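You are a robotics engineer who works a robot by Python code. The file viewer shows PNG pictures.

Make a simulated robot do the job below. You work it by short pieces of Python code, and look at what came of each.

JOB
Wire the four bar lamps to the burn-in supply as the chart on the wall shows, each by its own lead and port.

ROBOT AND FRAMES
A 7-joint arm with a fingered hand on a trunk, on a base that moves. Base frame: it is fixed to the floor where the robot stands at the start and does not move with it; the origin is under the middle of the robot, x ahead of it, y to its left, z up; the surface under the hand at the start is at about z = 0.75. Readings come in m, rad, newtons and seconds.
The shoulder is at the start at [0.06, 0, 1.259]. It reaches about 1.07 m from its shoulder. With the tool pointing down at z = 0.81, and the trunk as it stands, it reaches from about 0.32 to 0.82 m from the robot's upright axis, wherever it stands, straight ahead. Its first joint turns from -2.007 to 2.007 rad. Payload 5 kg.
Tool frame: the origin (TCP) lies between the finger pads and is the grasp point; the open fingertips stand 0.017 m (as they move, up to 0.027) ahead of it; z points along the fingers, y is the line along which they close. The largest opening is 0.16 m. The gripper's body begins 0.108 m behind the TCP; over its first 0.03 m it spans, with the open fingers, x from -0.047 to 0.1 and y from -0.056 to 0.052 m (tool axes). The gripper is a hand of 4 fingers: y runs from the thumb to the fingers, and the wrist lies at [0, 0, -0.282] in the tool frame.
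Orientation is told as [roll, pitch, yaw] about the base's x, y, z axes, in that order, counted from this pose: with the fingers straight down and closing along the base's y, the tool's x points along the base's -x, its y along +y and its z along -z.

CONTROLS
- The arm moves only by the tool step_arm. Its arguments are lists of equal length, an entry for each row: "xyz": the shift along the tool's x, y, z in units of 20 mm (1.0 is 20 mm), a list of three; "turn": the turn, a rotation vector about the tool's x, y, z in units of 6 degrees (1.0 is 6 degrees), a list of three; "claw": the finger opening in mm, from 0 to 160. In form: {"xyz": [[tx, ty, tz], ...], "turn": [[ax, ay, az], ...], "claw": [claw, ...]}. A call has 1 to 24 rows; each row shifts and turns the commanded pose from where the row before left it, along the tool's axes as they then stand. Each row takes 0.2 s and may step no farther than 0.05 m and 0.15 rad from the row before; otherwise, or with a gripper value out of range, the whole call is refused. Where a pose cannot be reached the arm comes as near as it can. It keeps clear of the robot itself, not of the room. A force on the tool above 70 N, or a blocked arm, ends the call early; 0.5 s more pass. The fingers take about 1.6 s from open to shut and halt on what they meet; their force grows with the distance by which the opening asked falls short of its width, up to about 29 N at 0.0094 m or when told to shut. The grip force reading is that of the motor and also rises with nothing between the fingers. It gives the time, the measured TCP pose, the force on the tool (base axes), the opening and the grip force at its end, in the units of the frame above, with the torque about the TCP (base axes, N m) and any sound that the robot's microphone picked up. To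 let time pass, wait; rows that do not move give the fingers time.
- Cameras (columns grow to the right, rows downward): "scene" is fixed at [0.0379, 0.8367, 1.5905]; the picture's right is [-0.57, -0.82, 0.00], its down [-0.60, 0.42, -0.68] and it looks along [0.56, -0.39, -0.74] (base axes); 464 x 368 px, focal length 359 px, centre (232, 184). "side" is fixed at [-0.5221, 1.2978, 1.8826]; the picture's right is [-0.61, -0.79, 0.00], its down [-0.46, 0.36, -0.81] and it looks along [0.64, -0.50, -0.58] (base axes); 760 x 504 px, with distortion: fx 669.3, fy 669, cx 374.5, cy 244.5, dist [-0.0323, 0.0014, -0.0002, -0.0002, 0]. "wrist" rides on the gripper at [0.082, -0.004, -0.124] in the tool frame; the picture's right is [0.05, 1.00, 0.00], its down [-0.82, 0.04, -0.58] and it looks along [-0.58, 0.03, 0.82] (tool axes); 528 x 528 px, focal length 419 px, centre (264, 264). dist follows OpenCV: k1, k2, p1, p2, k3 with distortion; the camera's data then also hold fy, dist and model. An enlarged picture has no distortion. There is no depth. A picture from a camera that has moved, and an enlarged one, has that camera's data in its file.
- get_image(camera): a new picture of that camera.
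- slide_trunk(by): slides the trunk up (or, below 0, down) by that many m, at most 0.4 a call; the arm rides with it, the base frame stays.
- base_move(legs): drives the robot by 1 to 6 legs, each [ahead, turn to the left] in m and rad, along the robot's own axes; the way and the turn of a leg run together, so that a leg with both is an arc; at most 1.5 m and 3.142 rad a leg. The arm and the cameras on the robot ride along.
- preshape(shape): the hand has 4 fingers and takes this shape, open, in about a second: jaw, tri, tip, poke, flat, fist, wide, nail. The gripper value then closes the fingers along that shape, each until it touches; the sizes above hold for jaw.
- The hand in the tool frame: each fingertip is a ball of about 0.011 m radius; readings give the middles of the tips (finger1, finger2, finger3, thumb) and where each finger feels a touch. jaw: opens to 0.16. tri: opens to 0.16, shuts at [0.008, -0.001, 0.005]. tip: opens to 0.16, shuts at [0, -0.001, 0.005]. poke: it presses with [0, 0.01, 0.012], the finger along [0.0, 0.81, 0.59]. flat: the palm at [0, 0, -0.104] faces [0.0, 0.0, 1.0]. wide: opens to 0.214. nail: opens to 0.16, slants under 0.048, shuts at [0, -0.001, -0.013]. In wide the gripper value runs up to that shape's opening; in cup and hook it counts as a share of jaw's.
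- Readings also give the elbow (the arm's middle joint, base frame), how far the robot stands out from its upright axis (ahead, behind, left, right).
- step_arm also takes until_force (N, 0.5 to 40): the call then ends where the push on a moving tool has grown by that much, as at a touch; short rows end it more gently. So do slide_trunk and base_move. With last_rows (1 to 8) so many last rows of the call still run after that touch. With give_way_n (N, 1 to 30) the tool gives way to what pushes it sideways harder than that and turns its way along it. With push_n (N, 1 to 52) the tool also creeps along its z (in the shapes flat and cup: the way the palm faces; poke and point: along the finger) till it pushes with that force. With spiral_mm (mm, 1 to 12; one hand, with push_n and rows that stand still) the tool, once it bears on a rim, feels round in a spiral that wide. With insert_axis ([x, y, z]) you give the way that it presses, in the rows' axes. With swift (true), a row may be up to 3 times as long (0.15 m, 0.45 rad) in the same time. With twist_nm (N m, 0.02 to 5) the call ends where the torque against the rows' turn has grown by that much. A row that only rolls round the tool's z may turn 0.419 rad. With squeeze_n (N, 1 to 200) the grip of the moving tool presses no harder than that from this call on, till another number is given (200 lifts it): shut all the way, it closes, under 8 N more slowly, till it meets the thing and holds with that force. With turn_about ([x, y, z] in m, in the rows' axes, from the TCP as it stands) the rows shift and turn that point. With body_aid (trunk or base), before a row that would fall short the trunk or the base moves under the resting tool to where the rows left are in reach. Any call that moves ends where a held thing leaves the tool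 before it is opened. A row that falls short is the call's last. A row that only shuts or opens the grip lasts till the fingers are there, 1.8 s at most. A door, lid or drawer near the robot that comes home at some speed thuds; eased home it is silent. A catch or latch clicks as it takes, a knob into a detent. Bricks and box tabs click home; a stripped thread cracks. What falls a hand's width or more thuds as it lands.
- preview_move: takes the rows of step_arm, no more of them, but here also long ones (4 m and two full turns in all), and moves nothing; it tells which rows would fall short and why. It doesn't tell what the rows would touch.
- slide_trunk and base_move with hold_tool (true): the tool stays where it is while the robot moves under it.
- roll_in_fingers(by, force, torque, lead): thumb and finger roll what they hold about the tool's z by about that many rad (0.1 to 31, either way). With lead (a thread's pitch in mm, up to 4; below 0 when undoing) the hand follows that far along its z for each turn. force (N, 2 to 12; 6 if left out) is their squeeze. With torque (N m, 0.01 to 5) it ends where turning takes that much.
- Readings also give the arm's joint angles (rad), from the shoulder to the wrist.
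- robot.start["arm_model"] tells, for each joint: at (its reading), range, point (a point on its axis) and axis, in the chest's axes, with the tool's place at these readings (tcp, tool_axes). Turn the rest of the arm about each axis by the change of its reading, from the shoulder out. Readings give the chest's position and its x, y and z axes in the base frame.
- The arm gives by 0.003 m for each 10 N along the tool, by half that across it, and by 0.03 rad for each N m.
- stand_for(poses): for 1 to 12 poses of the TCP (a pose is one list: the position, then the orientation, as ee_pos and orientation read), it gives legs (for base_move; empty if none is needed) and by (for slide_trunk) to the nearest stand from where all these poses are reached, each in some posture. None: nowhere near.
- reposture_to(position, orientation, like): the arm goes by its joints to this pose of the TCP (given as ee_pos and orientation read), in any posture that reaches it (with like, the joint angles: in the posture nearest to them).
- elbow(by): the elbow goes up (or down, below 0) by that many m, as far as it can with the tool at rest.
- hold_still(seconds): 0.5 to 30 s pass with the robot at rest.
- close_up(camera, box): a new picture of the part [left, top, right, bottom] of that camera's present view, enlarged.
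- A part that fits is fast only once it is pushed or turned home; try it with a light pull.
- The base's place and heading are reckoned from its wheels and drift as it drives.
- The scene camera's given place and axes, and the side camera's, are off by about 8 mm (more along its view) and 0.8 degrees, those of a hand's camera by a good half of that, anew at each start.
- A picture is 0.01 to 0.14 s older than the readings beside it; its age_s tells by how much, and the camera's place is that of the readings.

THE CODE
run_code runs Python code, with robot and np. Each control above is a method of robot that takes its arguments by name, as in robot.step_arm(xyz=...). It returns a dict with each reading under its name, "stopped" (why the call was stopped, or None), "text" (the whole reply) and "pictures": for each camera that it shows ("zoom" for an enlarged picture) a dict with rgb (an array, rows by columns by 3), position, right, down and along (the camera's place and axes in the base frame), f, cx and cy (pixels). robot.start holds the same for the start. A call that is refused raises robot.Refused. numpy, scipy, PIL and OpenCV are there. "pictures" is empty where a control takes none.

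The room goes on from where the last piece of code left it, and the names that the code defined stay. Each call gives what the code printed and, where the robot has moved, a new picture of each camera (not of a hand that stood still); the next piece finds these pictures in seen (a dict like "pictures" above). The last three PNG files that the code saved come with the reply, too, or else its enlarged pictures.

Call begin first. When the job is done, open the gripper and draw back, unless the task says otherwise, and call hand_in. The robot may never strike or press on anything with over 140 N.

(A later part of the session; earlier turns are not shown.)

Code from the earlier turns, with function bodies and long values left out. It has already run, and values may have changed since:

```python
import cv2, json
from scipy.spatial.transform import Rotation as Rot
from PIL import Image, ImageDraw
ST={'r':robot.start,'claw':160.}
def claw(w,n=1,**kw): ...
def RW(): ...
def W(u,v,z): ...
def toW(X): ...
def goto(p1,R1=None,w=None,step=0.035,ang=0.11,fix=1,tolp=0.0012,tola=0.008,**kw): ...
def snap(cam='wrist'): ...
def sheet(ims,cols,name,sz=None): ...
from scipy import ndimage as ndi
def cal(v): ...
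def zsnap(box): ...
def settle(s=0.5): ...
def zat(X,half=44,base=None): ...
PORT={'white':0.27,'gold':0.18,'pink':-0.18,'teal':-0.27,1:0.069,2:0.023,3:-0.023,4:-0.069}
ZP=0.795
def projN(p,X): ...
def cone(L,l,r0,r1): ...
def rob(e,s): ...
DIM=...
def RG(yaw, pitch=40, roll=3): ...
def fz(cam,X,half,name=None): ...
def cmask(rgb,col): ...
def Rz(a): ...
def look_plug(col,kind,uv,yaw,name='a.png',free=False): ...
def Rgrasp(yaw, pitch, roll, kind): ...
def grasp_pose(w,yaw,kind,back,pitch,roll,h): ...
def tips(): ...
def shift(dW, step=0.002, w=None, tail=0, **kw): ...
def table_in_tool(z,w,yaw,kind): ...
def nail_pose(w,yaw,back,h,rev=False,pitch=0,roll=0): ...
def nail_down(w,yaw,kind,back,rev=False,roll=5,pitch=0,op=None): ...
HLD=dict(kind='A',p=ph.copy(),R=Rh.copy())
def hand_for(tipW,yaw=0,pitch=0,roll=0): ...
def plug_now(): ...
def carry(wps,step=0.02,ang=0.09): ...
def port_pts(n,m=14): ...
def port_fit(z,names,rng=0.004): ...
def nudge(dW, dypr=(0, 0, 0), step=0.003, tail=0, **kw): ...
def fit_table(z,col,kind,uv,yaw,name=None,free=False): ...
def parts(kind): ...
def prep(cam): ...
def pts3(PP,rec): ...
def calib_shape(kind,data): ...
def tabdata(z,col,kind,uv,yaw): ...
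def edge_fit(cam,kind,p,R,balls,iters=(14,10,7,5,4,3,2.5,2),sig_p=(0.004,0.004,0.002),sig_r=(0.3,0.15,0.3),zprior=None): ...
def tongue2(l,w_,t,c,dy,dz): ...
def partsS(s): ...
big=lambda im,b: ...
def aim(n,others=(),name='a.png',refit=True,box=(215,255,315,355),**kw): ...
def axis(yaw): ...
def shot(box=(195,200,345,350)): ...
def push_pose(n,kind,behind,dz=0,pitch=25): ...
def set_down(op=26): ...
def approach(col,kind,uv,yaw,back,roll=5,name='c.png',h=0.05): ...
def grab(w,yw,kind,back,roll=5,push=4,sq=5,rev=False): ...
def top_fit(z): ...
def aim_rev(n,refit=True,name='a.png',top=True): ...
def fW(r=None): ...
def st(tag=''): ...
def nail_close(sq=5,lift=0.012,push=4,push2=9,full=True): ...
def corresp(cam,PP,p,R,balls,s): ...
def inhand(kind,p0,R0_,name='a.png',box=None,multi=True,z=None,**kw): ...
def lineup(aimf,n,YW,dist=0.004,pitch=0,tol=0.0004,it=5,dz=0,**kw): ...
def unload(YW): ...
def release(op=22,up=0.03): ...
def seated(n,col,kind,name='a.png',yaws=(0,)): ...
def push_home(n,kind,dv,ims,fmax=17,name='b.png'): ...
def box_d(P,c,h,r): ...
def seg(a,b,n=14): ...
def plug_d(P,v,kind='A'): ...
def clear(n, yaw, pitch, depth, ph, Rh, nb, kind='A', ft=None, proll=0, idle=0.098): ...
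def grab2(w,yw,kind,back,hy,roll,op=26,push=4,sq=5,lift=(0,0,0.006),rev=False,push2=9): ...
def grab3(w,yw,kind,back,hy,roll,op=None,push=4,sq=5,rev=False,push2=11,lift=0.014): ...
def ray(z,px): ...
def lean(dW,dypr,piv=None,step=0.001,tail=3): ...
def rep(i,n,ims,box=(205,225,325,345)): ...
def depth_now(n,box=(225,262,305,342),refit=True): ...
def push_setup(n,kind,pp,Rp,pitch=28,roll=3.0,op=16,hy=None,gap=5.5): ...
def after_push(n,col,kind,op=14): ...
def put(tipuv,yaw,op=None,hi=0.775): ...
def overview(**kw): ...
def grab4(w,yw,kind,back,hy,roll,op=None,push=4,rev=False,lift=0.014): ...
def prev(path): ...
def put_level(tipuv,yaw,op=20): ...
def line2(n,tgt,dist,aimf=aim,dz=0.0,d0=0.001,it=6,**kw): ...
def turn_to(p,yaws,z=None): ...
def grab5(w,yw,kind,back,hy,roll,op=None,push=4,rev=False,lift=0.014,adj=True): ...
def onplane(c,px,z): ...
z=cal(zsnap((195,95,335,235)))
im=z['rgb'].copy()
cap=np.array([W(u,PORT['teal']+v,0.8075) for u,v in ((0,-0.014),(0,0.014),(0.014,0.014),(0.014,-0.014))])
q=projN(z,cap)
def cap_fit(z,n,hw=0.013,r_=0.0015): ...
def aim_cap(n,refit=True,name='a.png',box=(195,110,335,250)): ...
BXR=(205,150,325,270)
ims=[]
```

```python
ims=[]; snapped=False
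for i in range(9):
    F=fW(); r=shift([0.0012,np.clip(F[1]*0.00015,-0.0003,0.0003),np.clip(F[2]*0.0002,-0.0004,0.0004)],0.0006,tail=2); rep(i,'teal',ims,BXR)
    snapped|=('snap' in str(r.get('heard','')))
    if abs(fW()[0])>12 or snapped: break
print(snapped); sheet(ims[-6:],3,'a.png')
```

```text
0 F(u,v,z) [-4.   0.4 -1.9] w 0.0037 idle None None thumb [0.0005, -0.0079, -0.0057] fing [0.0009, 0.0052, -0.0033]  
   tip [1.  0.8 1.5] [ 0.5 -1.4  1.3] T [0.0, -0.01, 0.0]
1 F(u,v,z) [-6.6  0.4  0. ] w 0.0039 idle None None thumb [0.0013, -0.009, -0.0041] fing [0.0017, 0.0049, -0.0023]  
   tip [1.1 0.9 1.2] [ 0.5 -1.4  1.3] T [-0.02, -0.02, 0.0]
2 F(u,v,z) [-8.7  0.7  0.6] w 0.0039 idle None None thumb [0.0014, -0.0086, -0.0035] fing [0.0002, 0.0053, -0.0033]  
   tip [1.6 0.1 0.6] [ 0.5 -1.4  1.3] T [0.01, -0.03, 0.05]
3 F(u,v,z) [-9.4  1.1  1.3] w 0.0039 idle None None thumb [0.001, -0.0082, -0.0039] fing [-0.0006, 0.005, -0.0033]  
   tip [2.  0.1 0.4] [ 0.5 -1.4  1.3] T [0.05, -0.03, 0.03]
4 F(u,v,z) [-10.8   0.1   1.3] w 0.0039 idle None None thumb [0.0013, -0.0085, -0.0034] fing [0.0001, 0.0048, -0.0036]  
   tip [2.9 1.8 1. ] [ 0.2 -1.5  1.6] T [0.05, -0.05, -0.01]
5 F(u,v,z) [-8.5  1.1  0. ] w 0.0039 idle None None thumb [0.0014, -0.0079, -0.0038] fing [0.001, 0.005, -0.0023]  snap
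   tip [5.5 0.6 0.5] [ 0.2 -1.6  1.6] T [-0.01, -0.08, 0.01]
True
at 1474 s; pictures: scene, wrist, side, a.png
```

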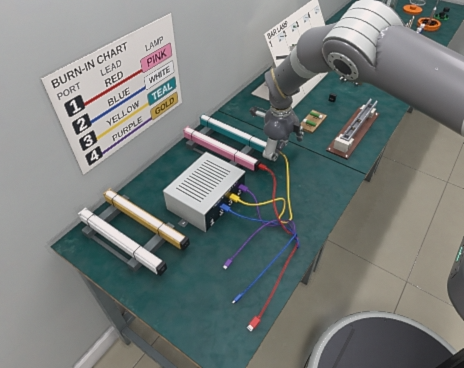

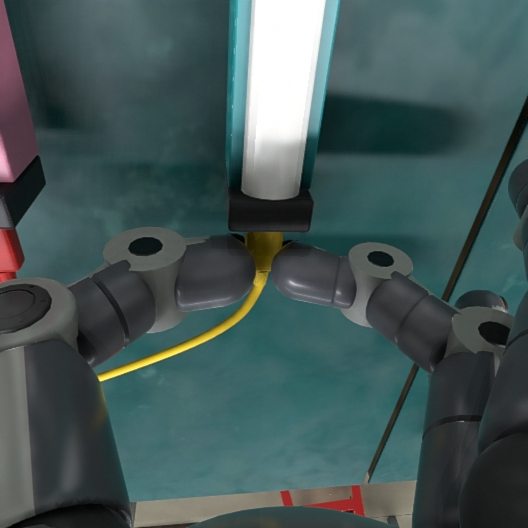

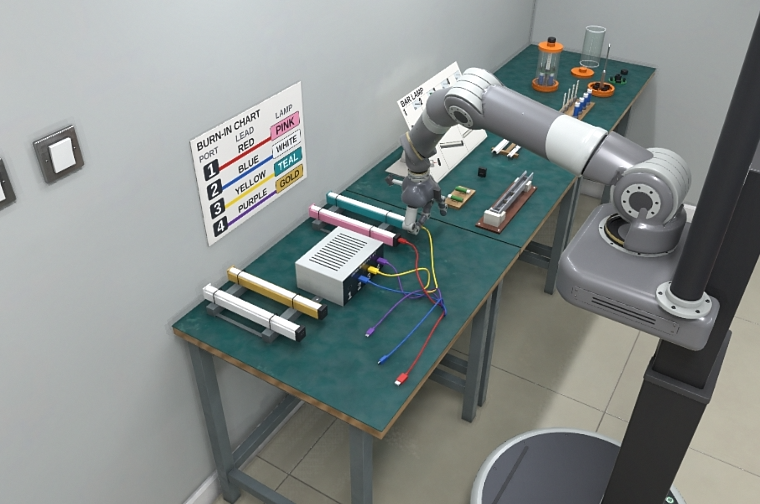

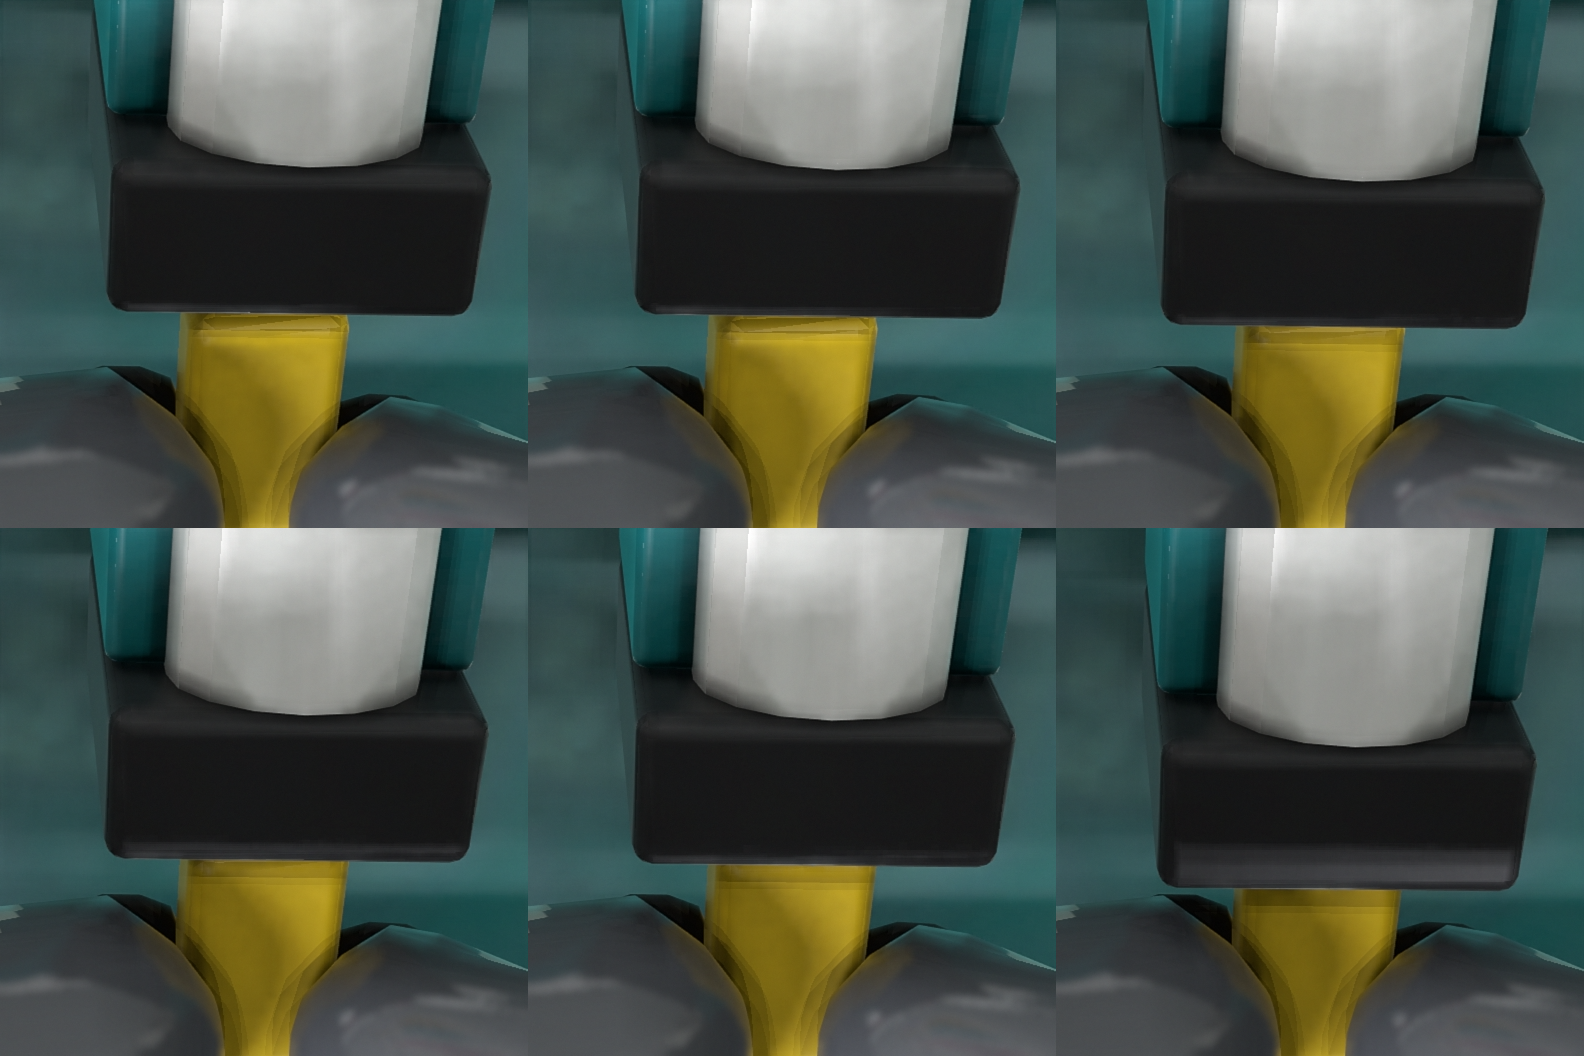

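```python
ims=[]
for i in range(3):
    r=shift([0.0009,0,0],0.0006,tail=2); rep(i,'teal',ims,BXR)
    if abs(fW()[0])>12: break
for i in range(4):
    F=fW()
    if np.linalg.norm(F)<3: break
    r=shift(np.clip(F*0.00022,-0.002,0.002),0.0008,tail=3); st('unload')
r=claw(10,3); st('open10'); r=claw(18,3); st('open18'); ims.append(shot(BXR))
r=shift([-0.002,0,0.012],0.002); st('up1'); r=shift([-0.01,0,0.04],0.006); st('up2')
sheet(ims[-4:],4,'a.png',sz=400)
```

```text
0 F(u,v,z) [-8.1  0.9 -1.1] w 0.0041 idle None None thumb [0.0012, -0.0081, -0.0038] fing [0.0005, 0.0048, -0.0021]  
   tip [6.  0.6 0.7] [ 0.3 -1.5  1.6] T [-0.02, -0.03, 0.0]
1 F(u,v,z) [-11.6   0.9  -0.8] w 0.0041 idle None None thumb [0.0005, -0.0073, -0.0038] fing [0.0016, 0.005, -0.0032]  
   tip [7.1 1.2 0.9] [ 0.2 -1.5  1.7] T [0.01, -0.02, 0.0]
2 F(u,v,z) [-11.2   0.7  -1. ] w 0.0041 idle None None thumb [0.0011, -0.0086, -0.0044] fing [0.0012, 0.0057, -0.0035]  
   tip [7.1 1.2 1. ] [ 0.2 -1.5  1.7] T [-0.02, -0.01, 0.03]
unload F(u,v,z) [-4.9 -0.8  0. ] w 0.0041 idle None None thumb [0.0001, -0.008, -0.0042] fing [0.0014, 0.0058, -0.0024]  
unload F(u,v,z) [-5.4  0.9  2. ] w 0.0041 idle None None thumb [0.0007, -0.0087, -0.0047] fing [0.0009, 0.0051, -0.0033]  
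unload F(u,v,z) [-1.7  0.3 -0.1] w 0.0041 idle None None thumb [-0.0003, -0.0085, -0.0043] fing [0.0006, 0.005, -0.0025]  
open10 F(u,v,z) [-0.5  0.3  0.2] w 0.0097 idle None None thumb [0.0001, -0.0083, -0.0085] fing None  
open18 F(u,v,z) [-0.2  0.1  0.1] w 0.0177 idle None None thumb None fing None  
up1 F(u,v,z) [ 0.4 -0.1 -0.1] w 0.0177 idle None None thumb None fing None  
up2 F(u,v,z) [ 0.5 -0.1 -0.2] w 0.0177 idle None None thumb None fing None
at 1487 s; pictures: scene, wrist, side, a.png
```

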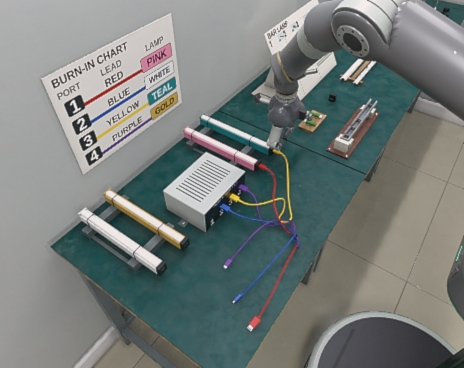

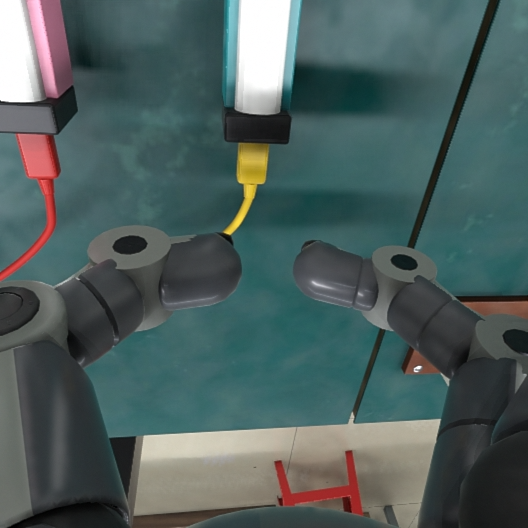

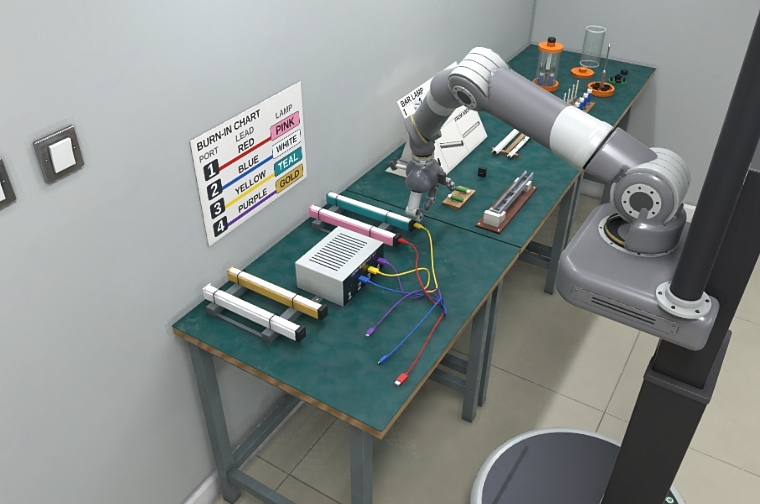

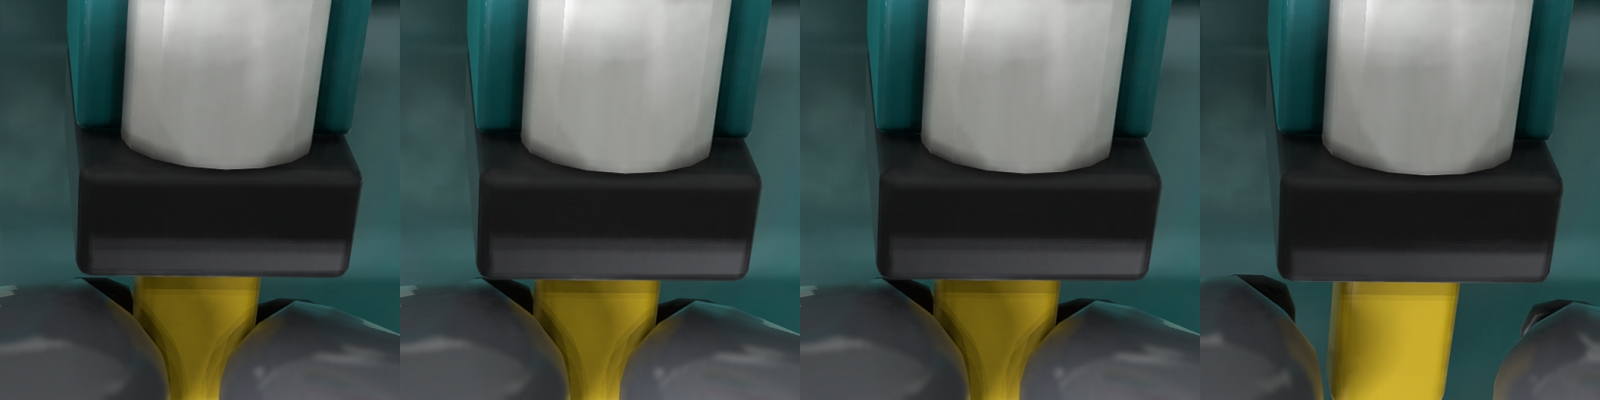

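```python
r=goto(W(-0.10,-0.25,0.91),RG(-180,0,0),fix=0)
r=turn_to(W(-0.10,-0.25,0.91),(-120,-60,0))
r=goto(W(-0.035,PORT['teal'],0.865),RG(0,-3,0),w=50,fix=0)
pp,Rp=seated('teal','yellow','C',name='a.png')
r=goto(W(-0.08,-0.2,0.93),RG(0,0,0),fix=0)
overview()
```

```text
[ 0.586  0.855  0.23   1.66  -0.476  0.761 -2.009]
port teal gap -0.2 mm dv,dz [0.5 0. ] yaw,pitch [-0.9 -0.8] port shift [0.  0.3 1.5] score 3
at 1502 s; pictures: scene, wrist, side, a.png, map.png
```

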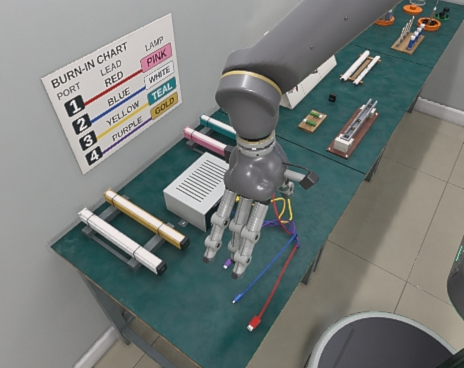

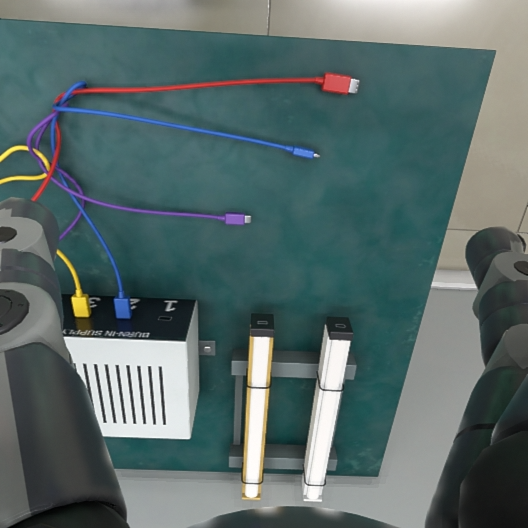

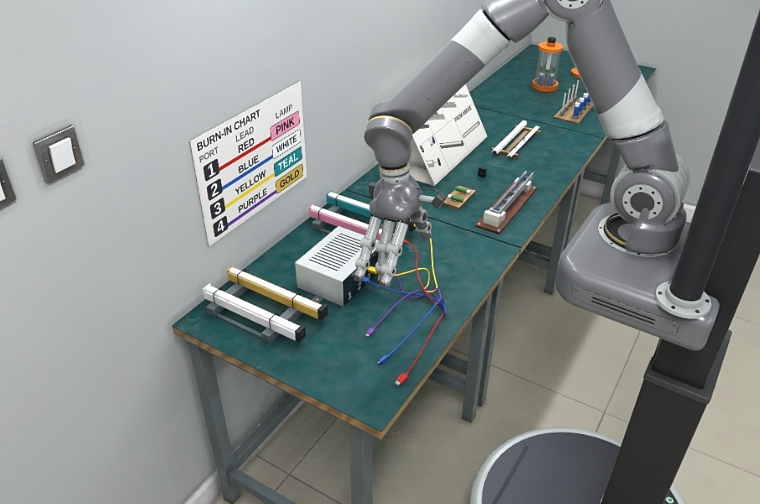

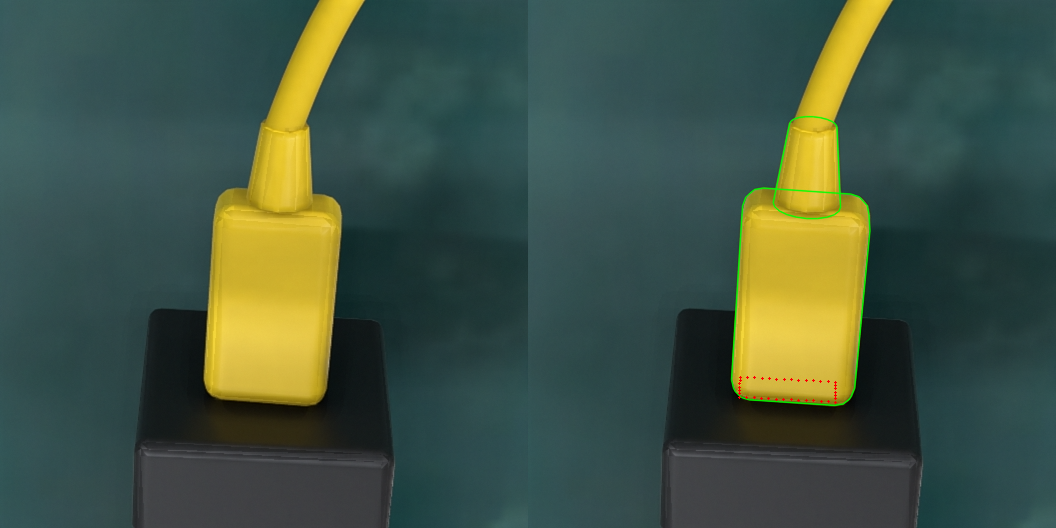

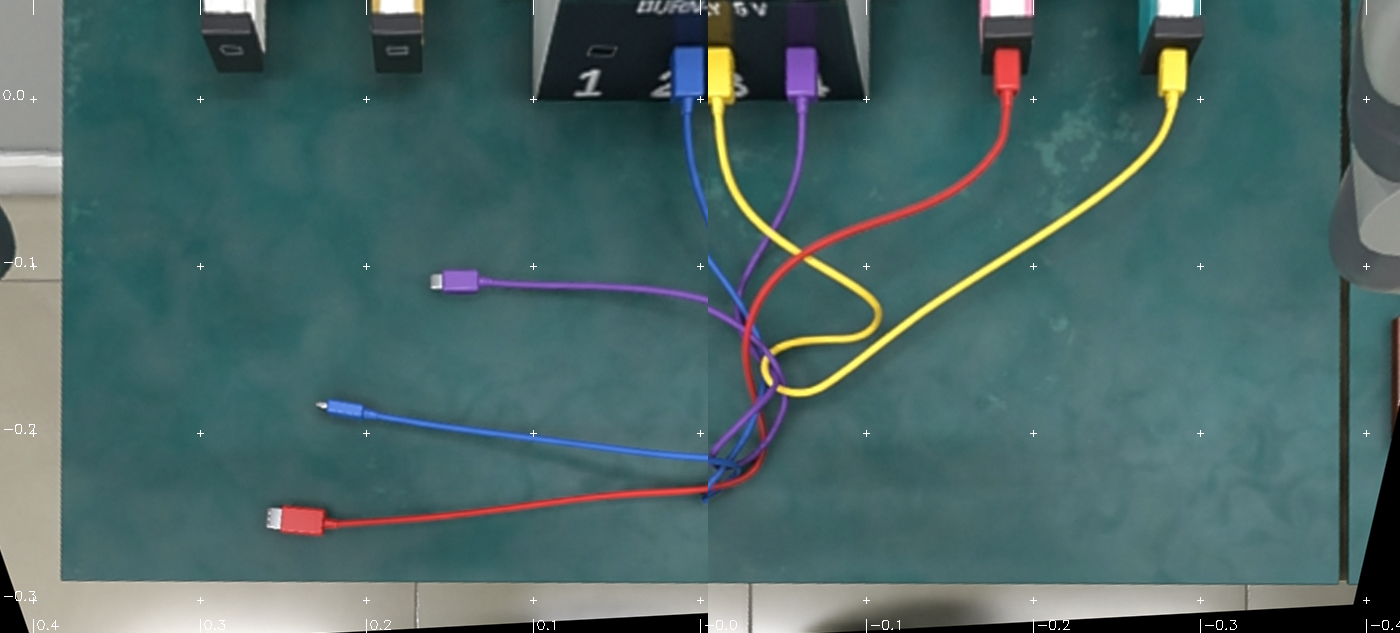

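```python
ims=[]
for (u,v,z,yaw,pitch) in ((-0.13,-0.02,0.88,0,-15),(-0.19,0.0,0.88,0,25),(-0.19,0.04,0.88,-80,5)):
    r=goto(W(u,v,z),RG(yaw,pitch,0),w=120,fix=0); assert not r['stopped']
    settle(); b=cal(snap()); X=W(-0.19,-0.025,0.765); half=int(0.065*419/np.linalg.norm(X-b['position']))
    ims.append(zat(X,half,b)['rgb'])
sheet(ims[:2],2,'a.png',sz=760); sheet(ims[2:],1,'b.png',sz=760)
```

```text
at 1511 s; pictures: scene, wrist, side, a.png, b.png
```

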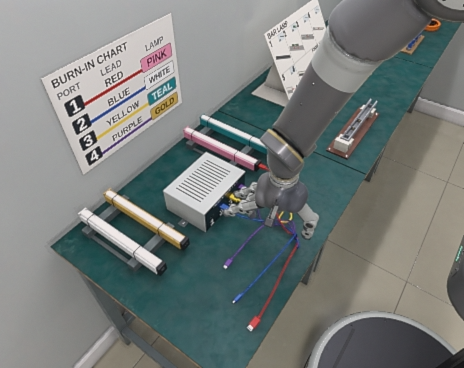

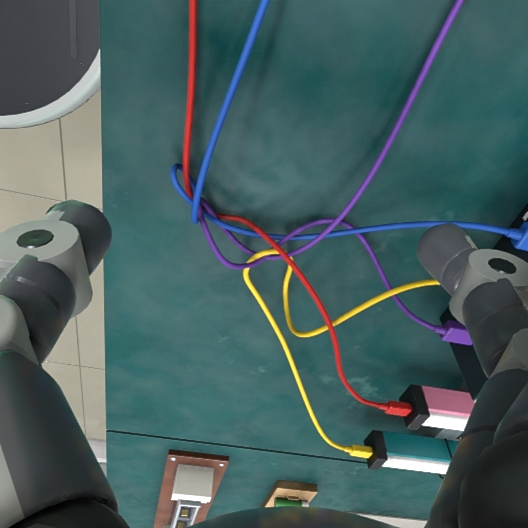

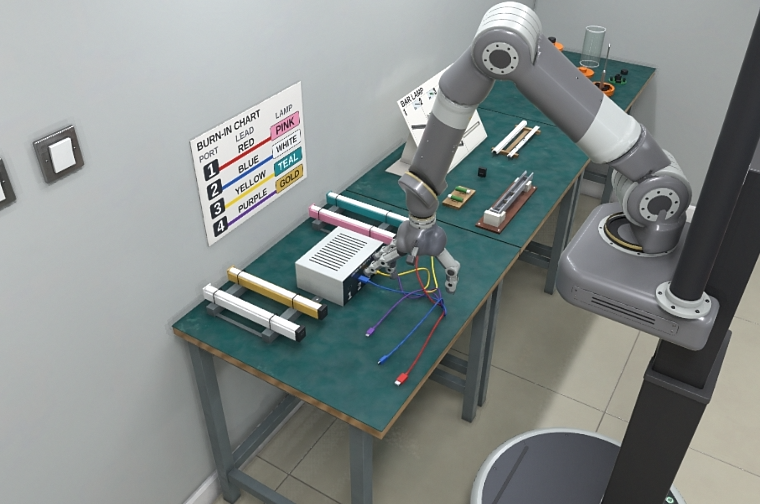

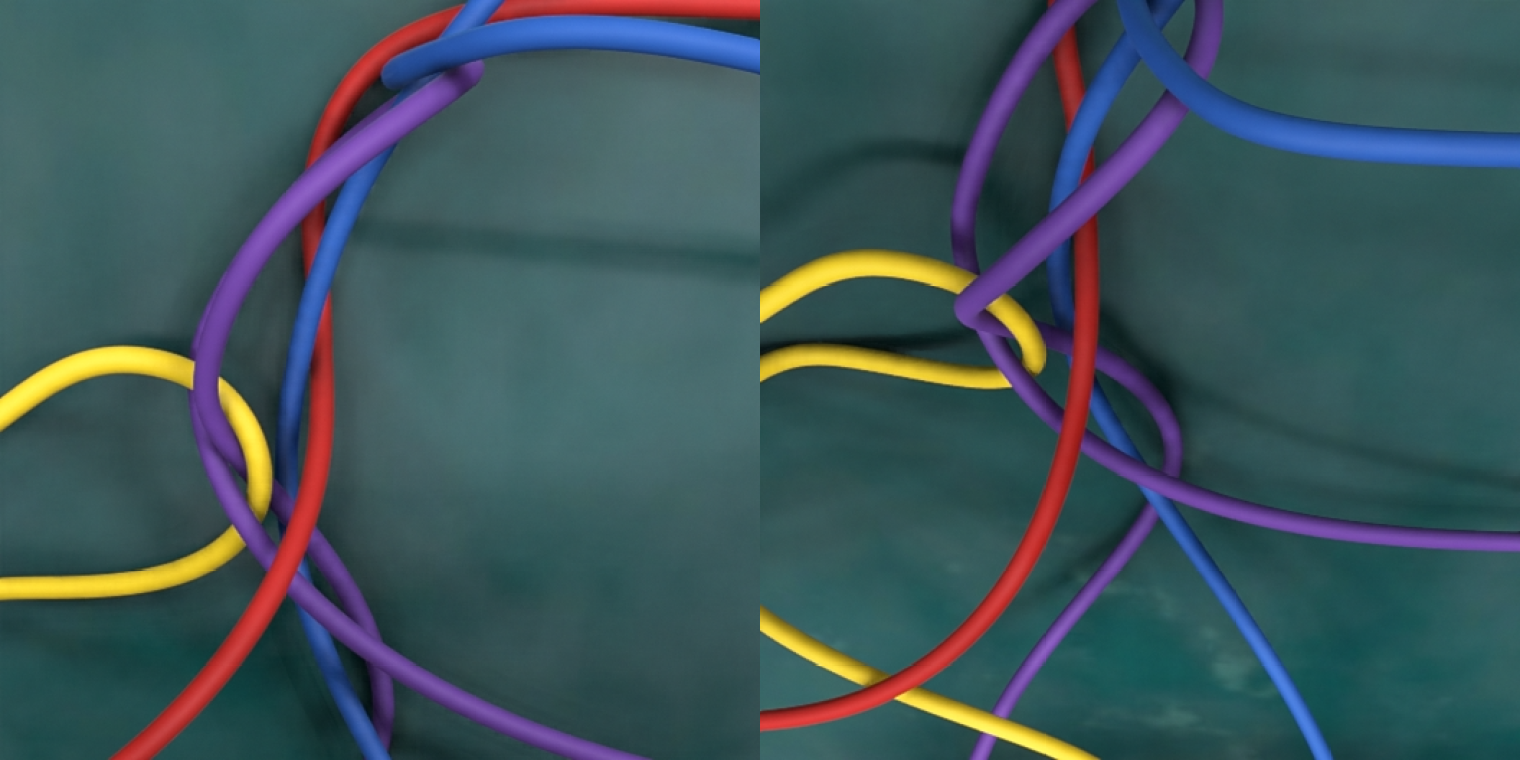

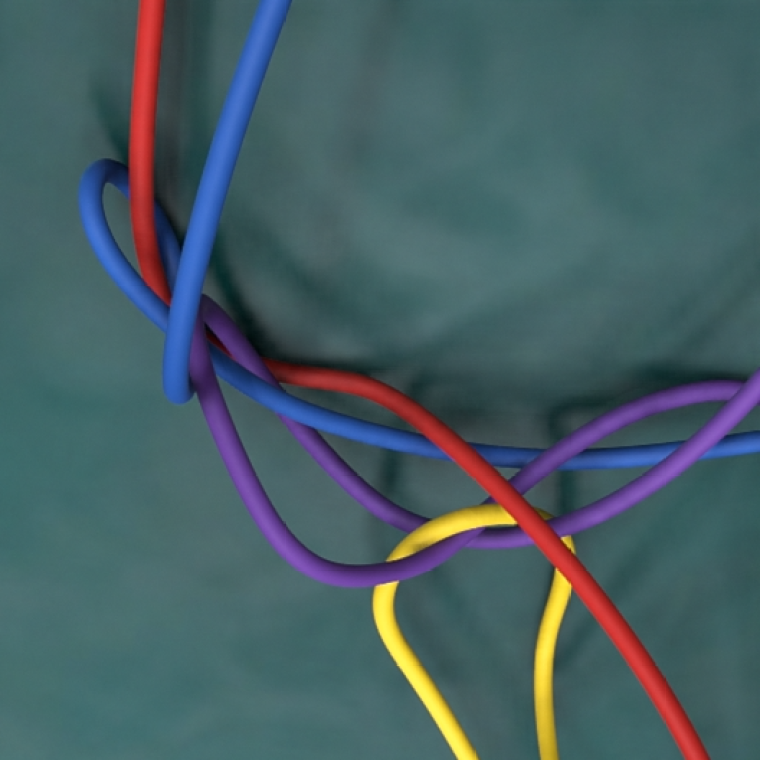

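```python
r=goto(W(-0.2,0.1,0.90),RG(0,0,0),w=60,fix=0)
r=turn_to(W(-0.25,0.23,0.86),(45,88))
w,yw=approach('red','A',(-0.2515,0.2525),88,0.021,roll=0.3,h=0.06)
b=cal(snap()); im=b['rgb'].copy()
sheet([im],1,'a.png',sz=900)
```

```text
[-0.34   0.782  0.262  2.101 -0.688  0.374 -2.133]
red A front at [-0.2511  0.2511  0.7544] yaw 84.5 tilt [-0.     -0.0001] inliers 260 / 268
[[-0.3794  0.2057  0.825 ]
 [-0.2777  0.2322  0.8202]
 [-0.3786  0.2657  0.8259]
 [-0.2275  0.2308  0.8233]]
at 1520 s; pictures: scene, wrist, side, c.png, a.png
```

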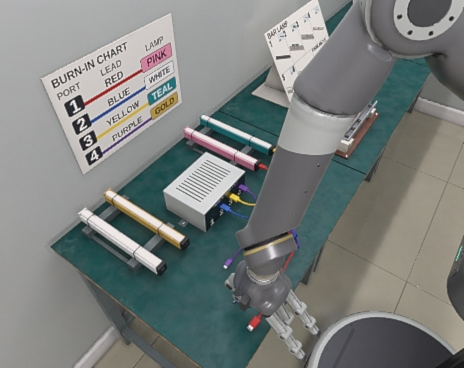

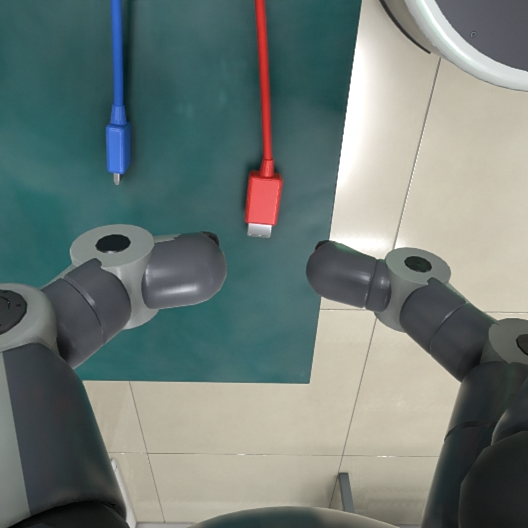

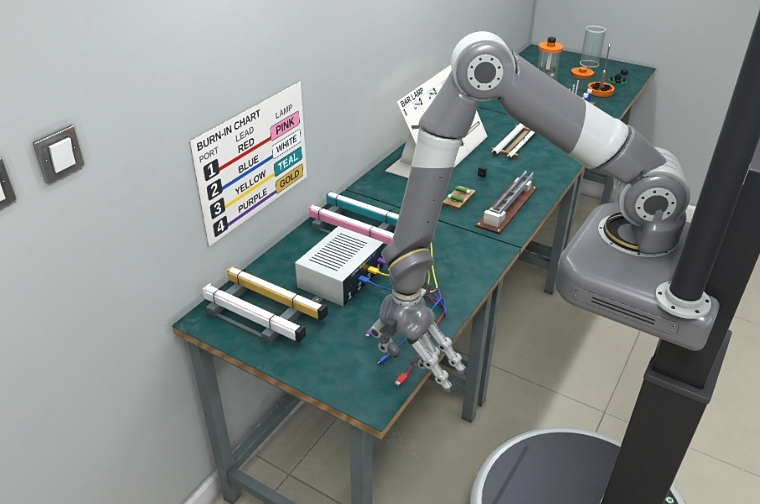

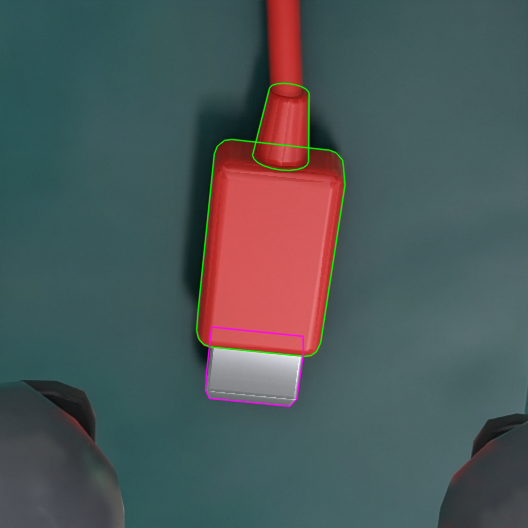

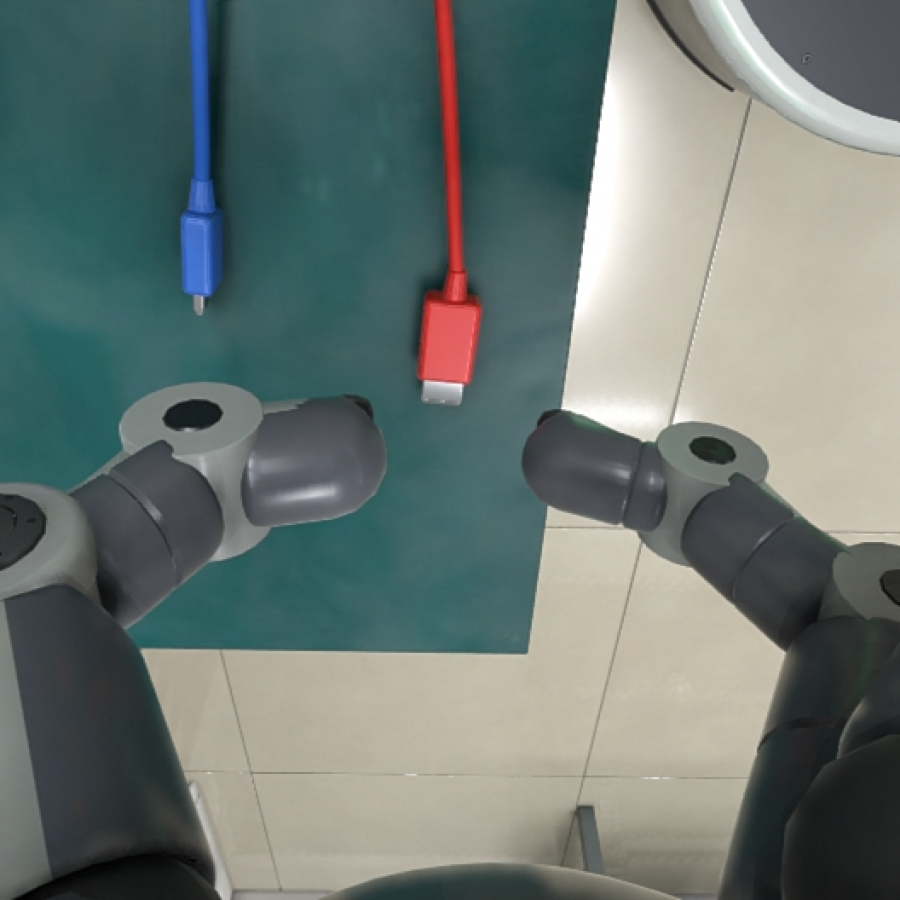

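```python
grab5(w,yw,'A',0.021,yw+1.5,0.3,op=22)
```

```text
hover F(u,v,z) [ 0.7 -0.7 -0.4] w 0.0206 idle None None thumb None fing None  
t 1526.9 stop None p [0.2738, 0.5966, 0.7486] o [0.009, 0.0, 1.862] F [0.3, 0.6, 0.5] T [0.02, 0.01, -0.01] w 0.0215 gf 0.0
    mean force : [-0.01, 0.12, 0.55]
    touch : [None, [-0.0007, 0.017, -0.0014], None, [0.0004, -0.0243, -0.0007]]
table in tool [-20.7743  -2.9294  -6.1326]
in hand: front [-20.9  -2.4  -6.2] tip [-29.9  -2.7  -6.2] y,p(down+),r(left up+) [-1.6  0.  -0.3] cost 0.07
height of a lying plug in tool -5.4
pinch spot in tool [ 0.1141 -1.8516 -6.2017]
closed 0.7482 F(u,v,z) [-0.4 -0.1  3.6] w 0.0131 idle None None thumb [-0.0003, -0.0126, -0.0079] fing [-0.0001, 0.0081, -0.0109]  
12 N 0.7482 gf 12 F(u,v,z) [-0.5 -0.2  2.8] w 0.011 idle None None thumb [-0.0002, -0.0104, -0.0107] fing [0.0003, 0.0066, -0.0106]  
full 0.7482 gf 29 F(u,v,z) [-0.3 -0.1  3.1] w 0.0096 idle None None thumb [0.0014, -0.0088, -0.0091] fing [-0.0024, 0.0071, -0.0069]  
lifted gf 29 F(u,v,z) [ 0.2  0.2 -0. ] w 0.0091 idle None None thumb [0.0005, -0.009, -0.0085] fing [-0.0009, 0.0068, -0.0078]  
in hand: front [-21.   -0.9  -6.7] tip [-30.   -0.9  -6.7] y,p(down+),r(left up+) [ 0.5 -0.2  0.3] cost 0.08
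[[ 0.0306  0.0945  0.004 ]
 [-0.0002  0.0139 -0.0123]
 [-0.0302  0.1008  0.003 ]
 [-0.0001 -0.0183 -0.0148]]
at 1535 s; pictures: scene, wrist, side, a.png
```

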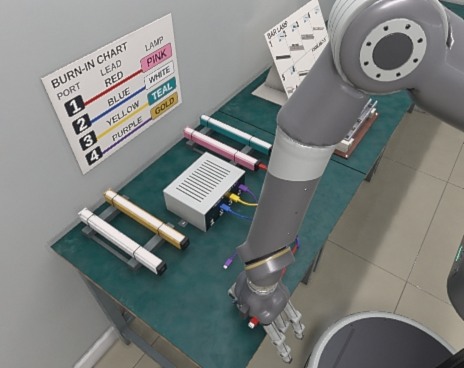

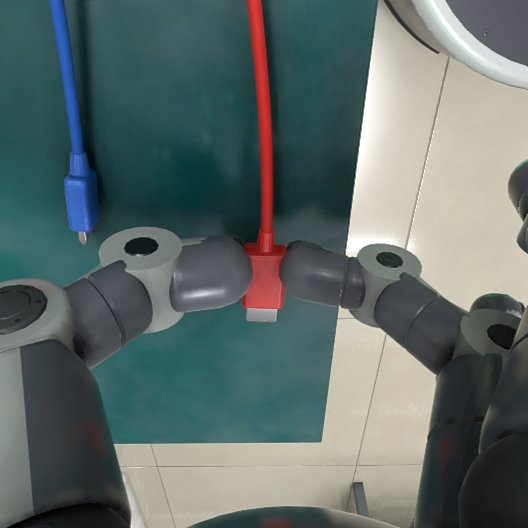

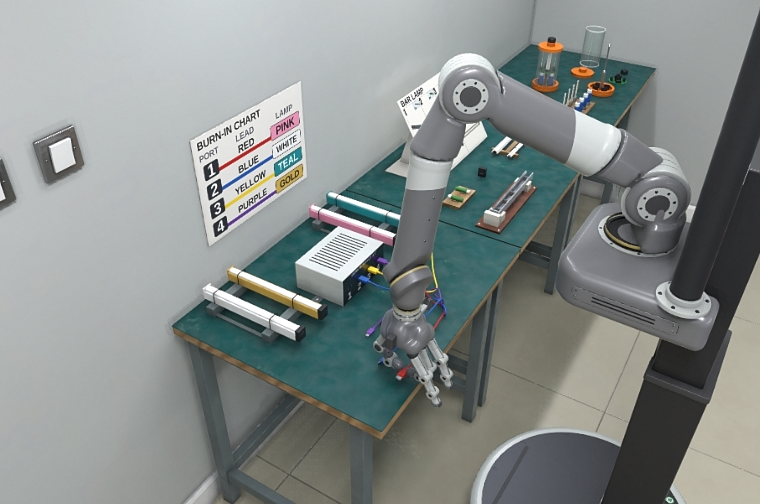

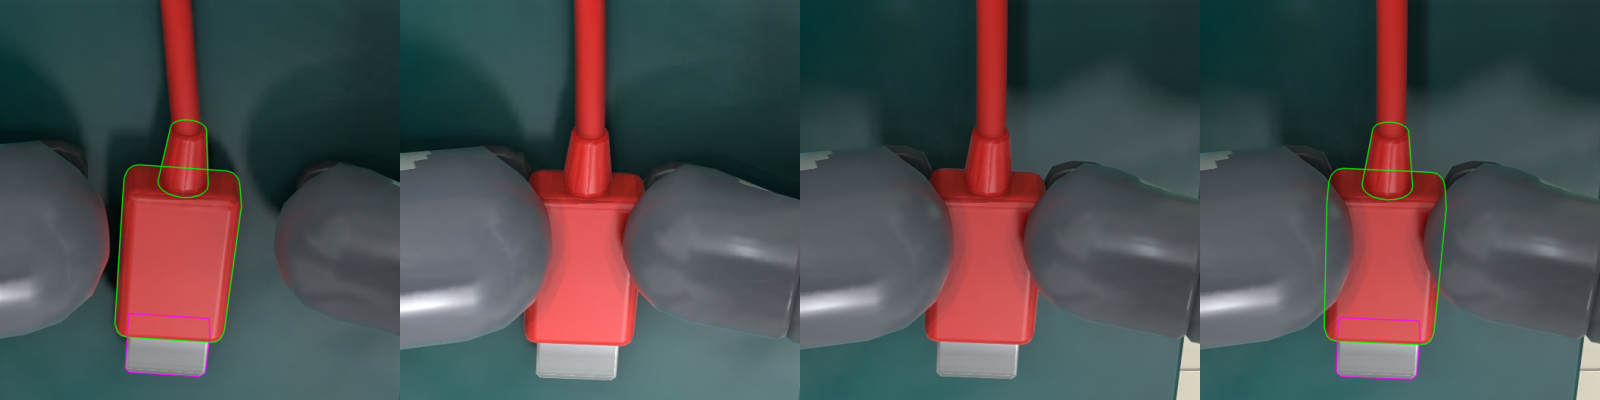

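```python
ok=carry([((-0.245,0.285,0.772),88),((-0.218,0.305,0.772),86)],step=0.008); st('there')
a=robot.close_up(camera='side',box=[335,265,465,395])['pictures']['zoom']['rgb']
sheet([a],1,'a.png',sz=760)
```

```text
(array([-0.243 ,  0.2838,  0.7725]), array([87.6425,  0.157 , -0.1295])) F [0.1, 1.2, -0.8] w 0.0091 28.7 [-0.489  1.018  0.148  1.948 -0.719  0.258 -1.974]
(array([-0.2197,  0.3078,  0.7719]), array([86.1513, -0.0186,  0.3275])) F [-0.1, 1.0, -0.1] w 0.0086 28.7 [-0.454  1.056  0.204  1.843 -0.716  0.36  -2.026]
there F(u,v,z) [ 0.3  1.  -0.1] w 0.0086 idle None None thumb [0.0004, -0.0089, -0.0091] fing [-0.0014, 0.0072, -0.0077]
at 1538 s; pictures: scene, wrist, side, a.png
```

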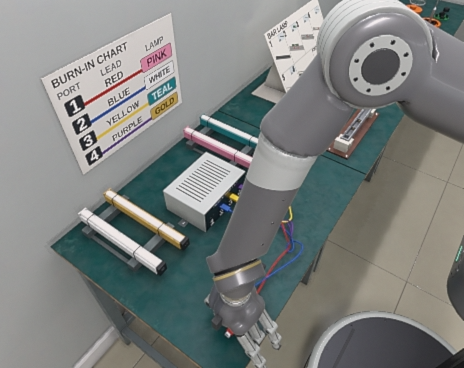

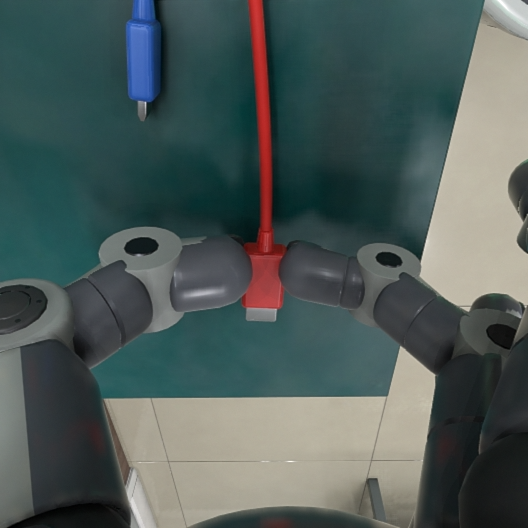

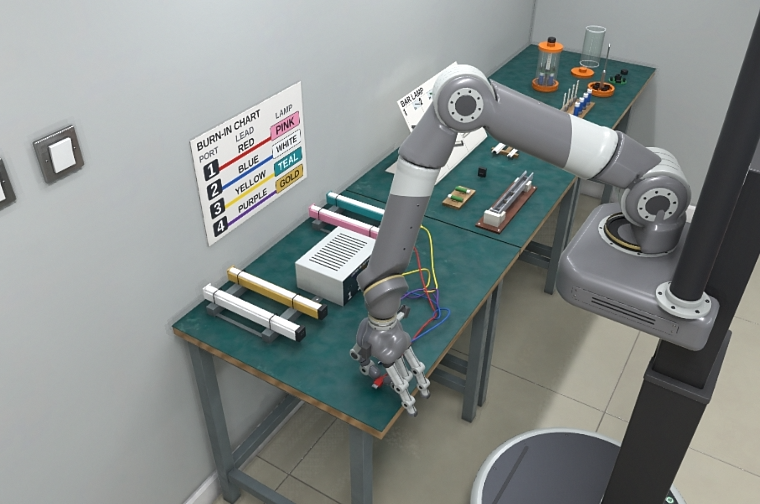

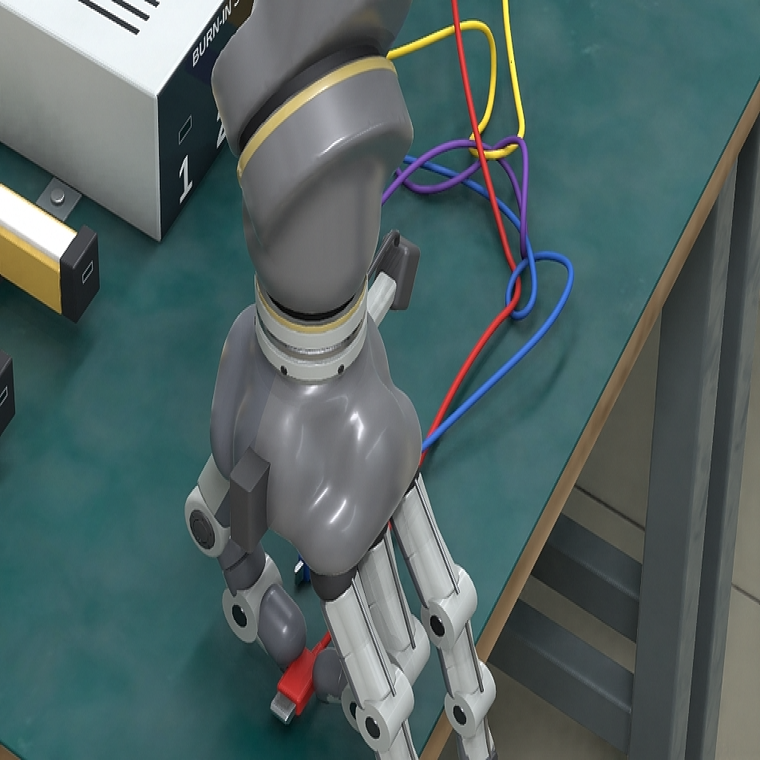

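```python
a=robot.close_up(camera='side',box=[405,295,465,335])['pictures']['zoom']['rgb']
b=robot.close_up(camera='scene',box=[262,225,322,273])['pictures']['zoom']['rgb']
Image.fromarray(np.hstack([cv2.resize(a,(900,600),interpolation=cv2.INTER_CUBIC),cv2.resize(b,(756,600),interpolation=cv2.INTER_CUBIC)])).save('a.png')
```

```text
at 1538 s; pictures: a.png
```

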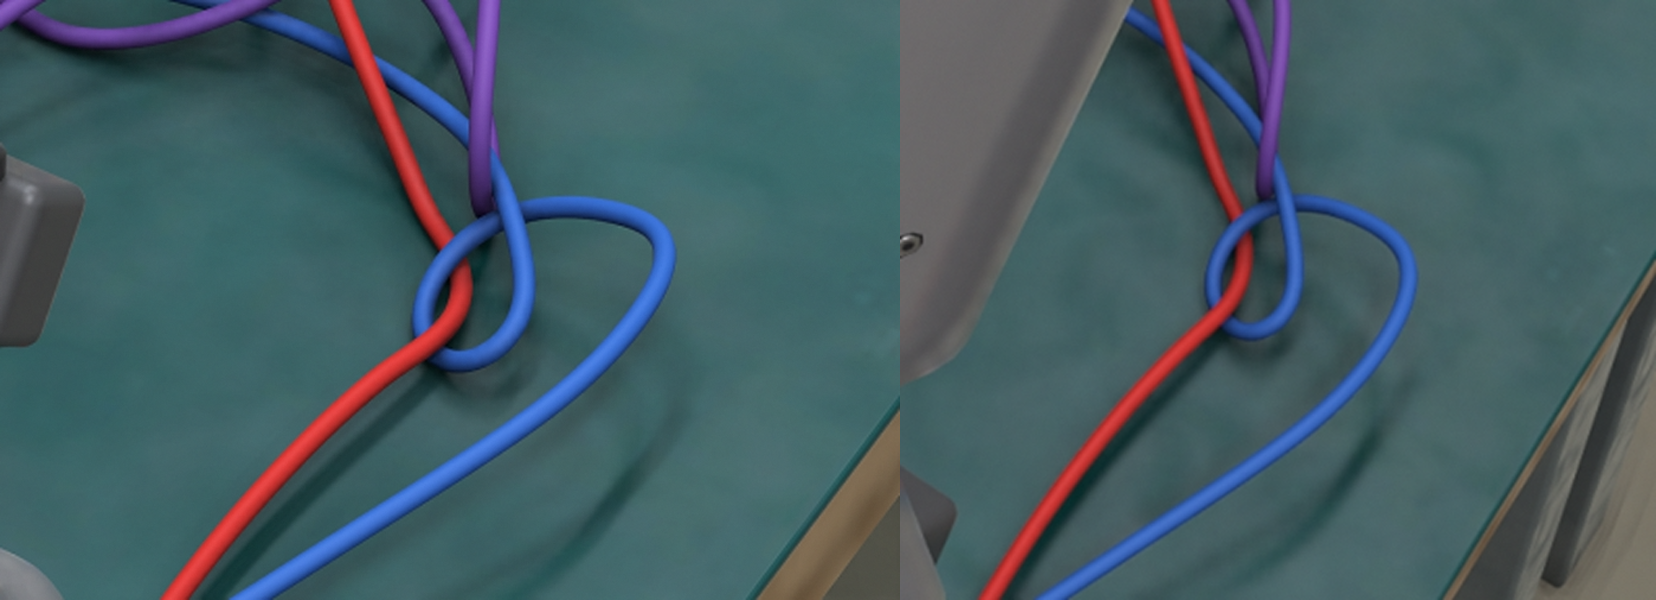

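```python
ok=carry([((-0.218,0.285,0.772),86)],step=0.008); st('there')
put_level((-0.218,0.285),86,op=24)
r=shift([0.01,-0.02,0.06],0.015)
b=cal(snap())
r=goto(W(-0.2,0.16,0.92),RG(60,0,0),w=60,fix=0)
overview(order=None) if False else None
r=turn_to(W(-0.18,0.14,0.95),(30,0))
overview()
```

```text
(array([-0.2179,  0.284 ,  0.7707]), array([86.038 ,  0.3857, -0.0703])) F [0.8, 0.0, -0.2] w 0.0086 28.9 [-0.431  1.042  0.183  1.88  -0.728  0.325 -2.025]
there F(u,v,z) [ 0.7 -0.3 -0.2] w 0.0086 idle None None thumb [0.0002, -0.0092, -0.0089] fing [-0.0014, 0.007, -0.0077]  
set F(u,v,z) [ 0.1 -0.6  1.3] w 0.0086 idle None None thumb [0.0001, -0.0089, -0.0088] fing [-0.0009, 0.0074, -0.0066] stop 
(array([-0.2192,  0.2868,  0.7548]), array([85.7517,  0.0997, -0.13  ]))
[-0.265  0.585  0.08   2.051 -0.25   0.593 -1.339]
at 1558 s; pictures: scene, wrist, side, map.png
```

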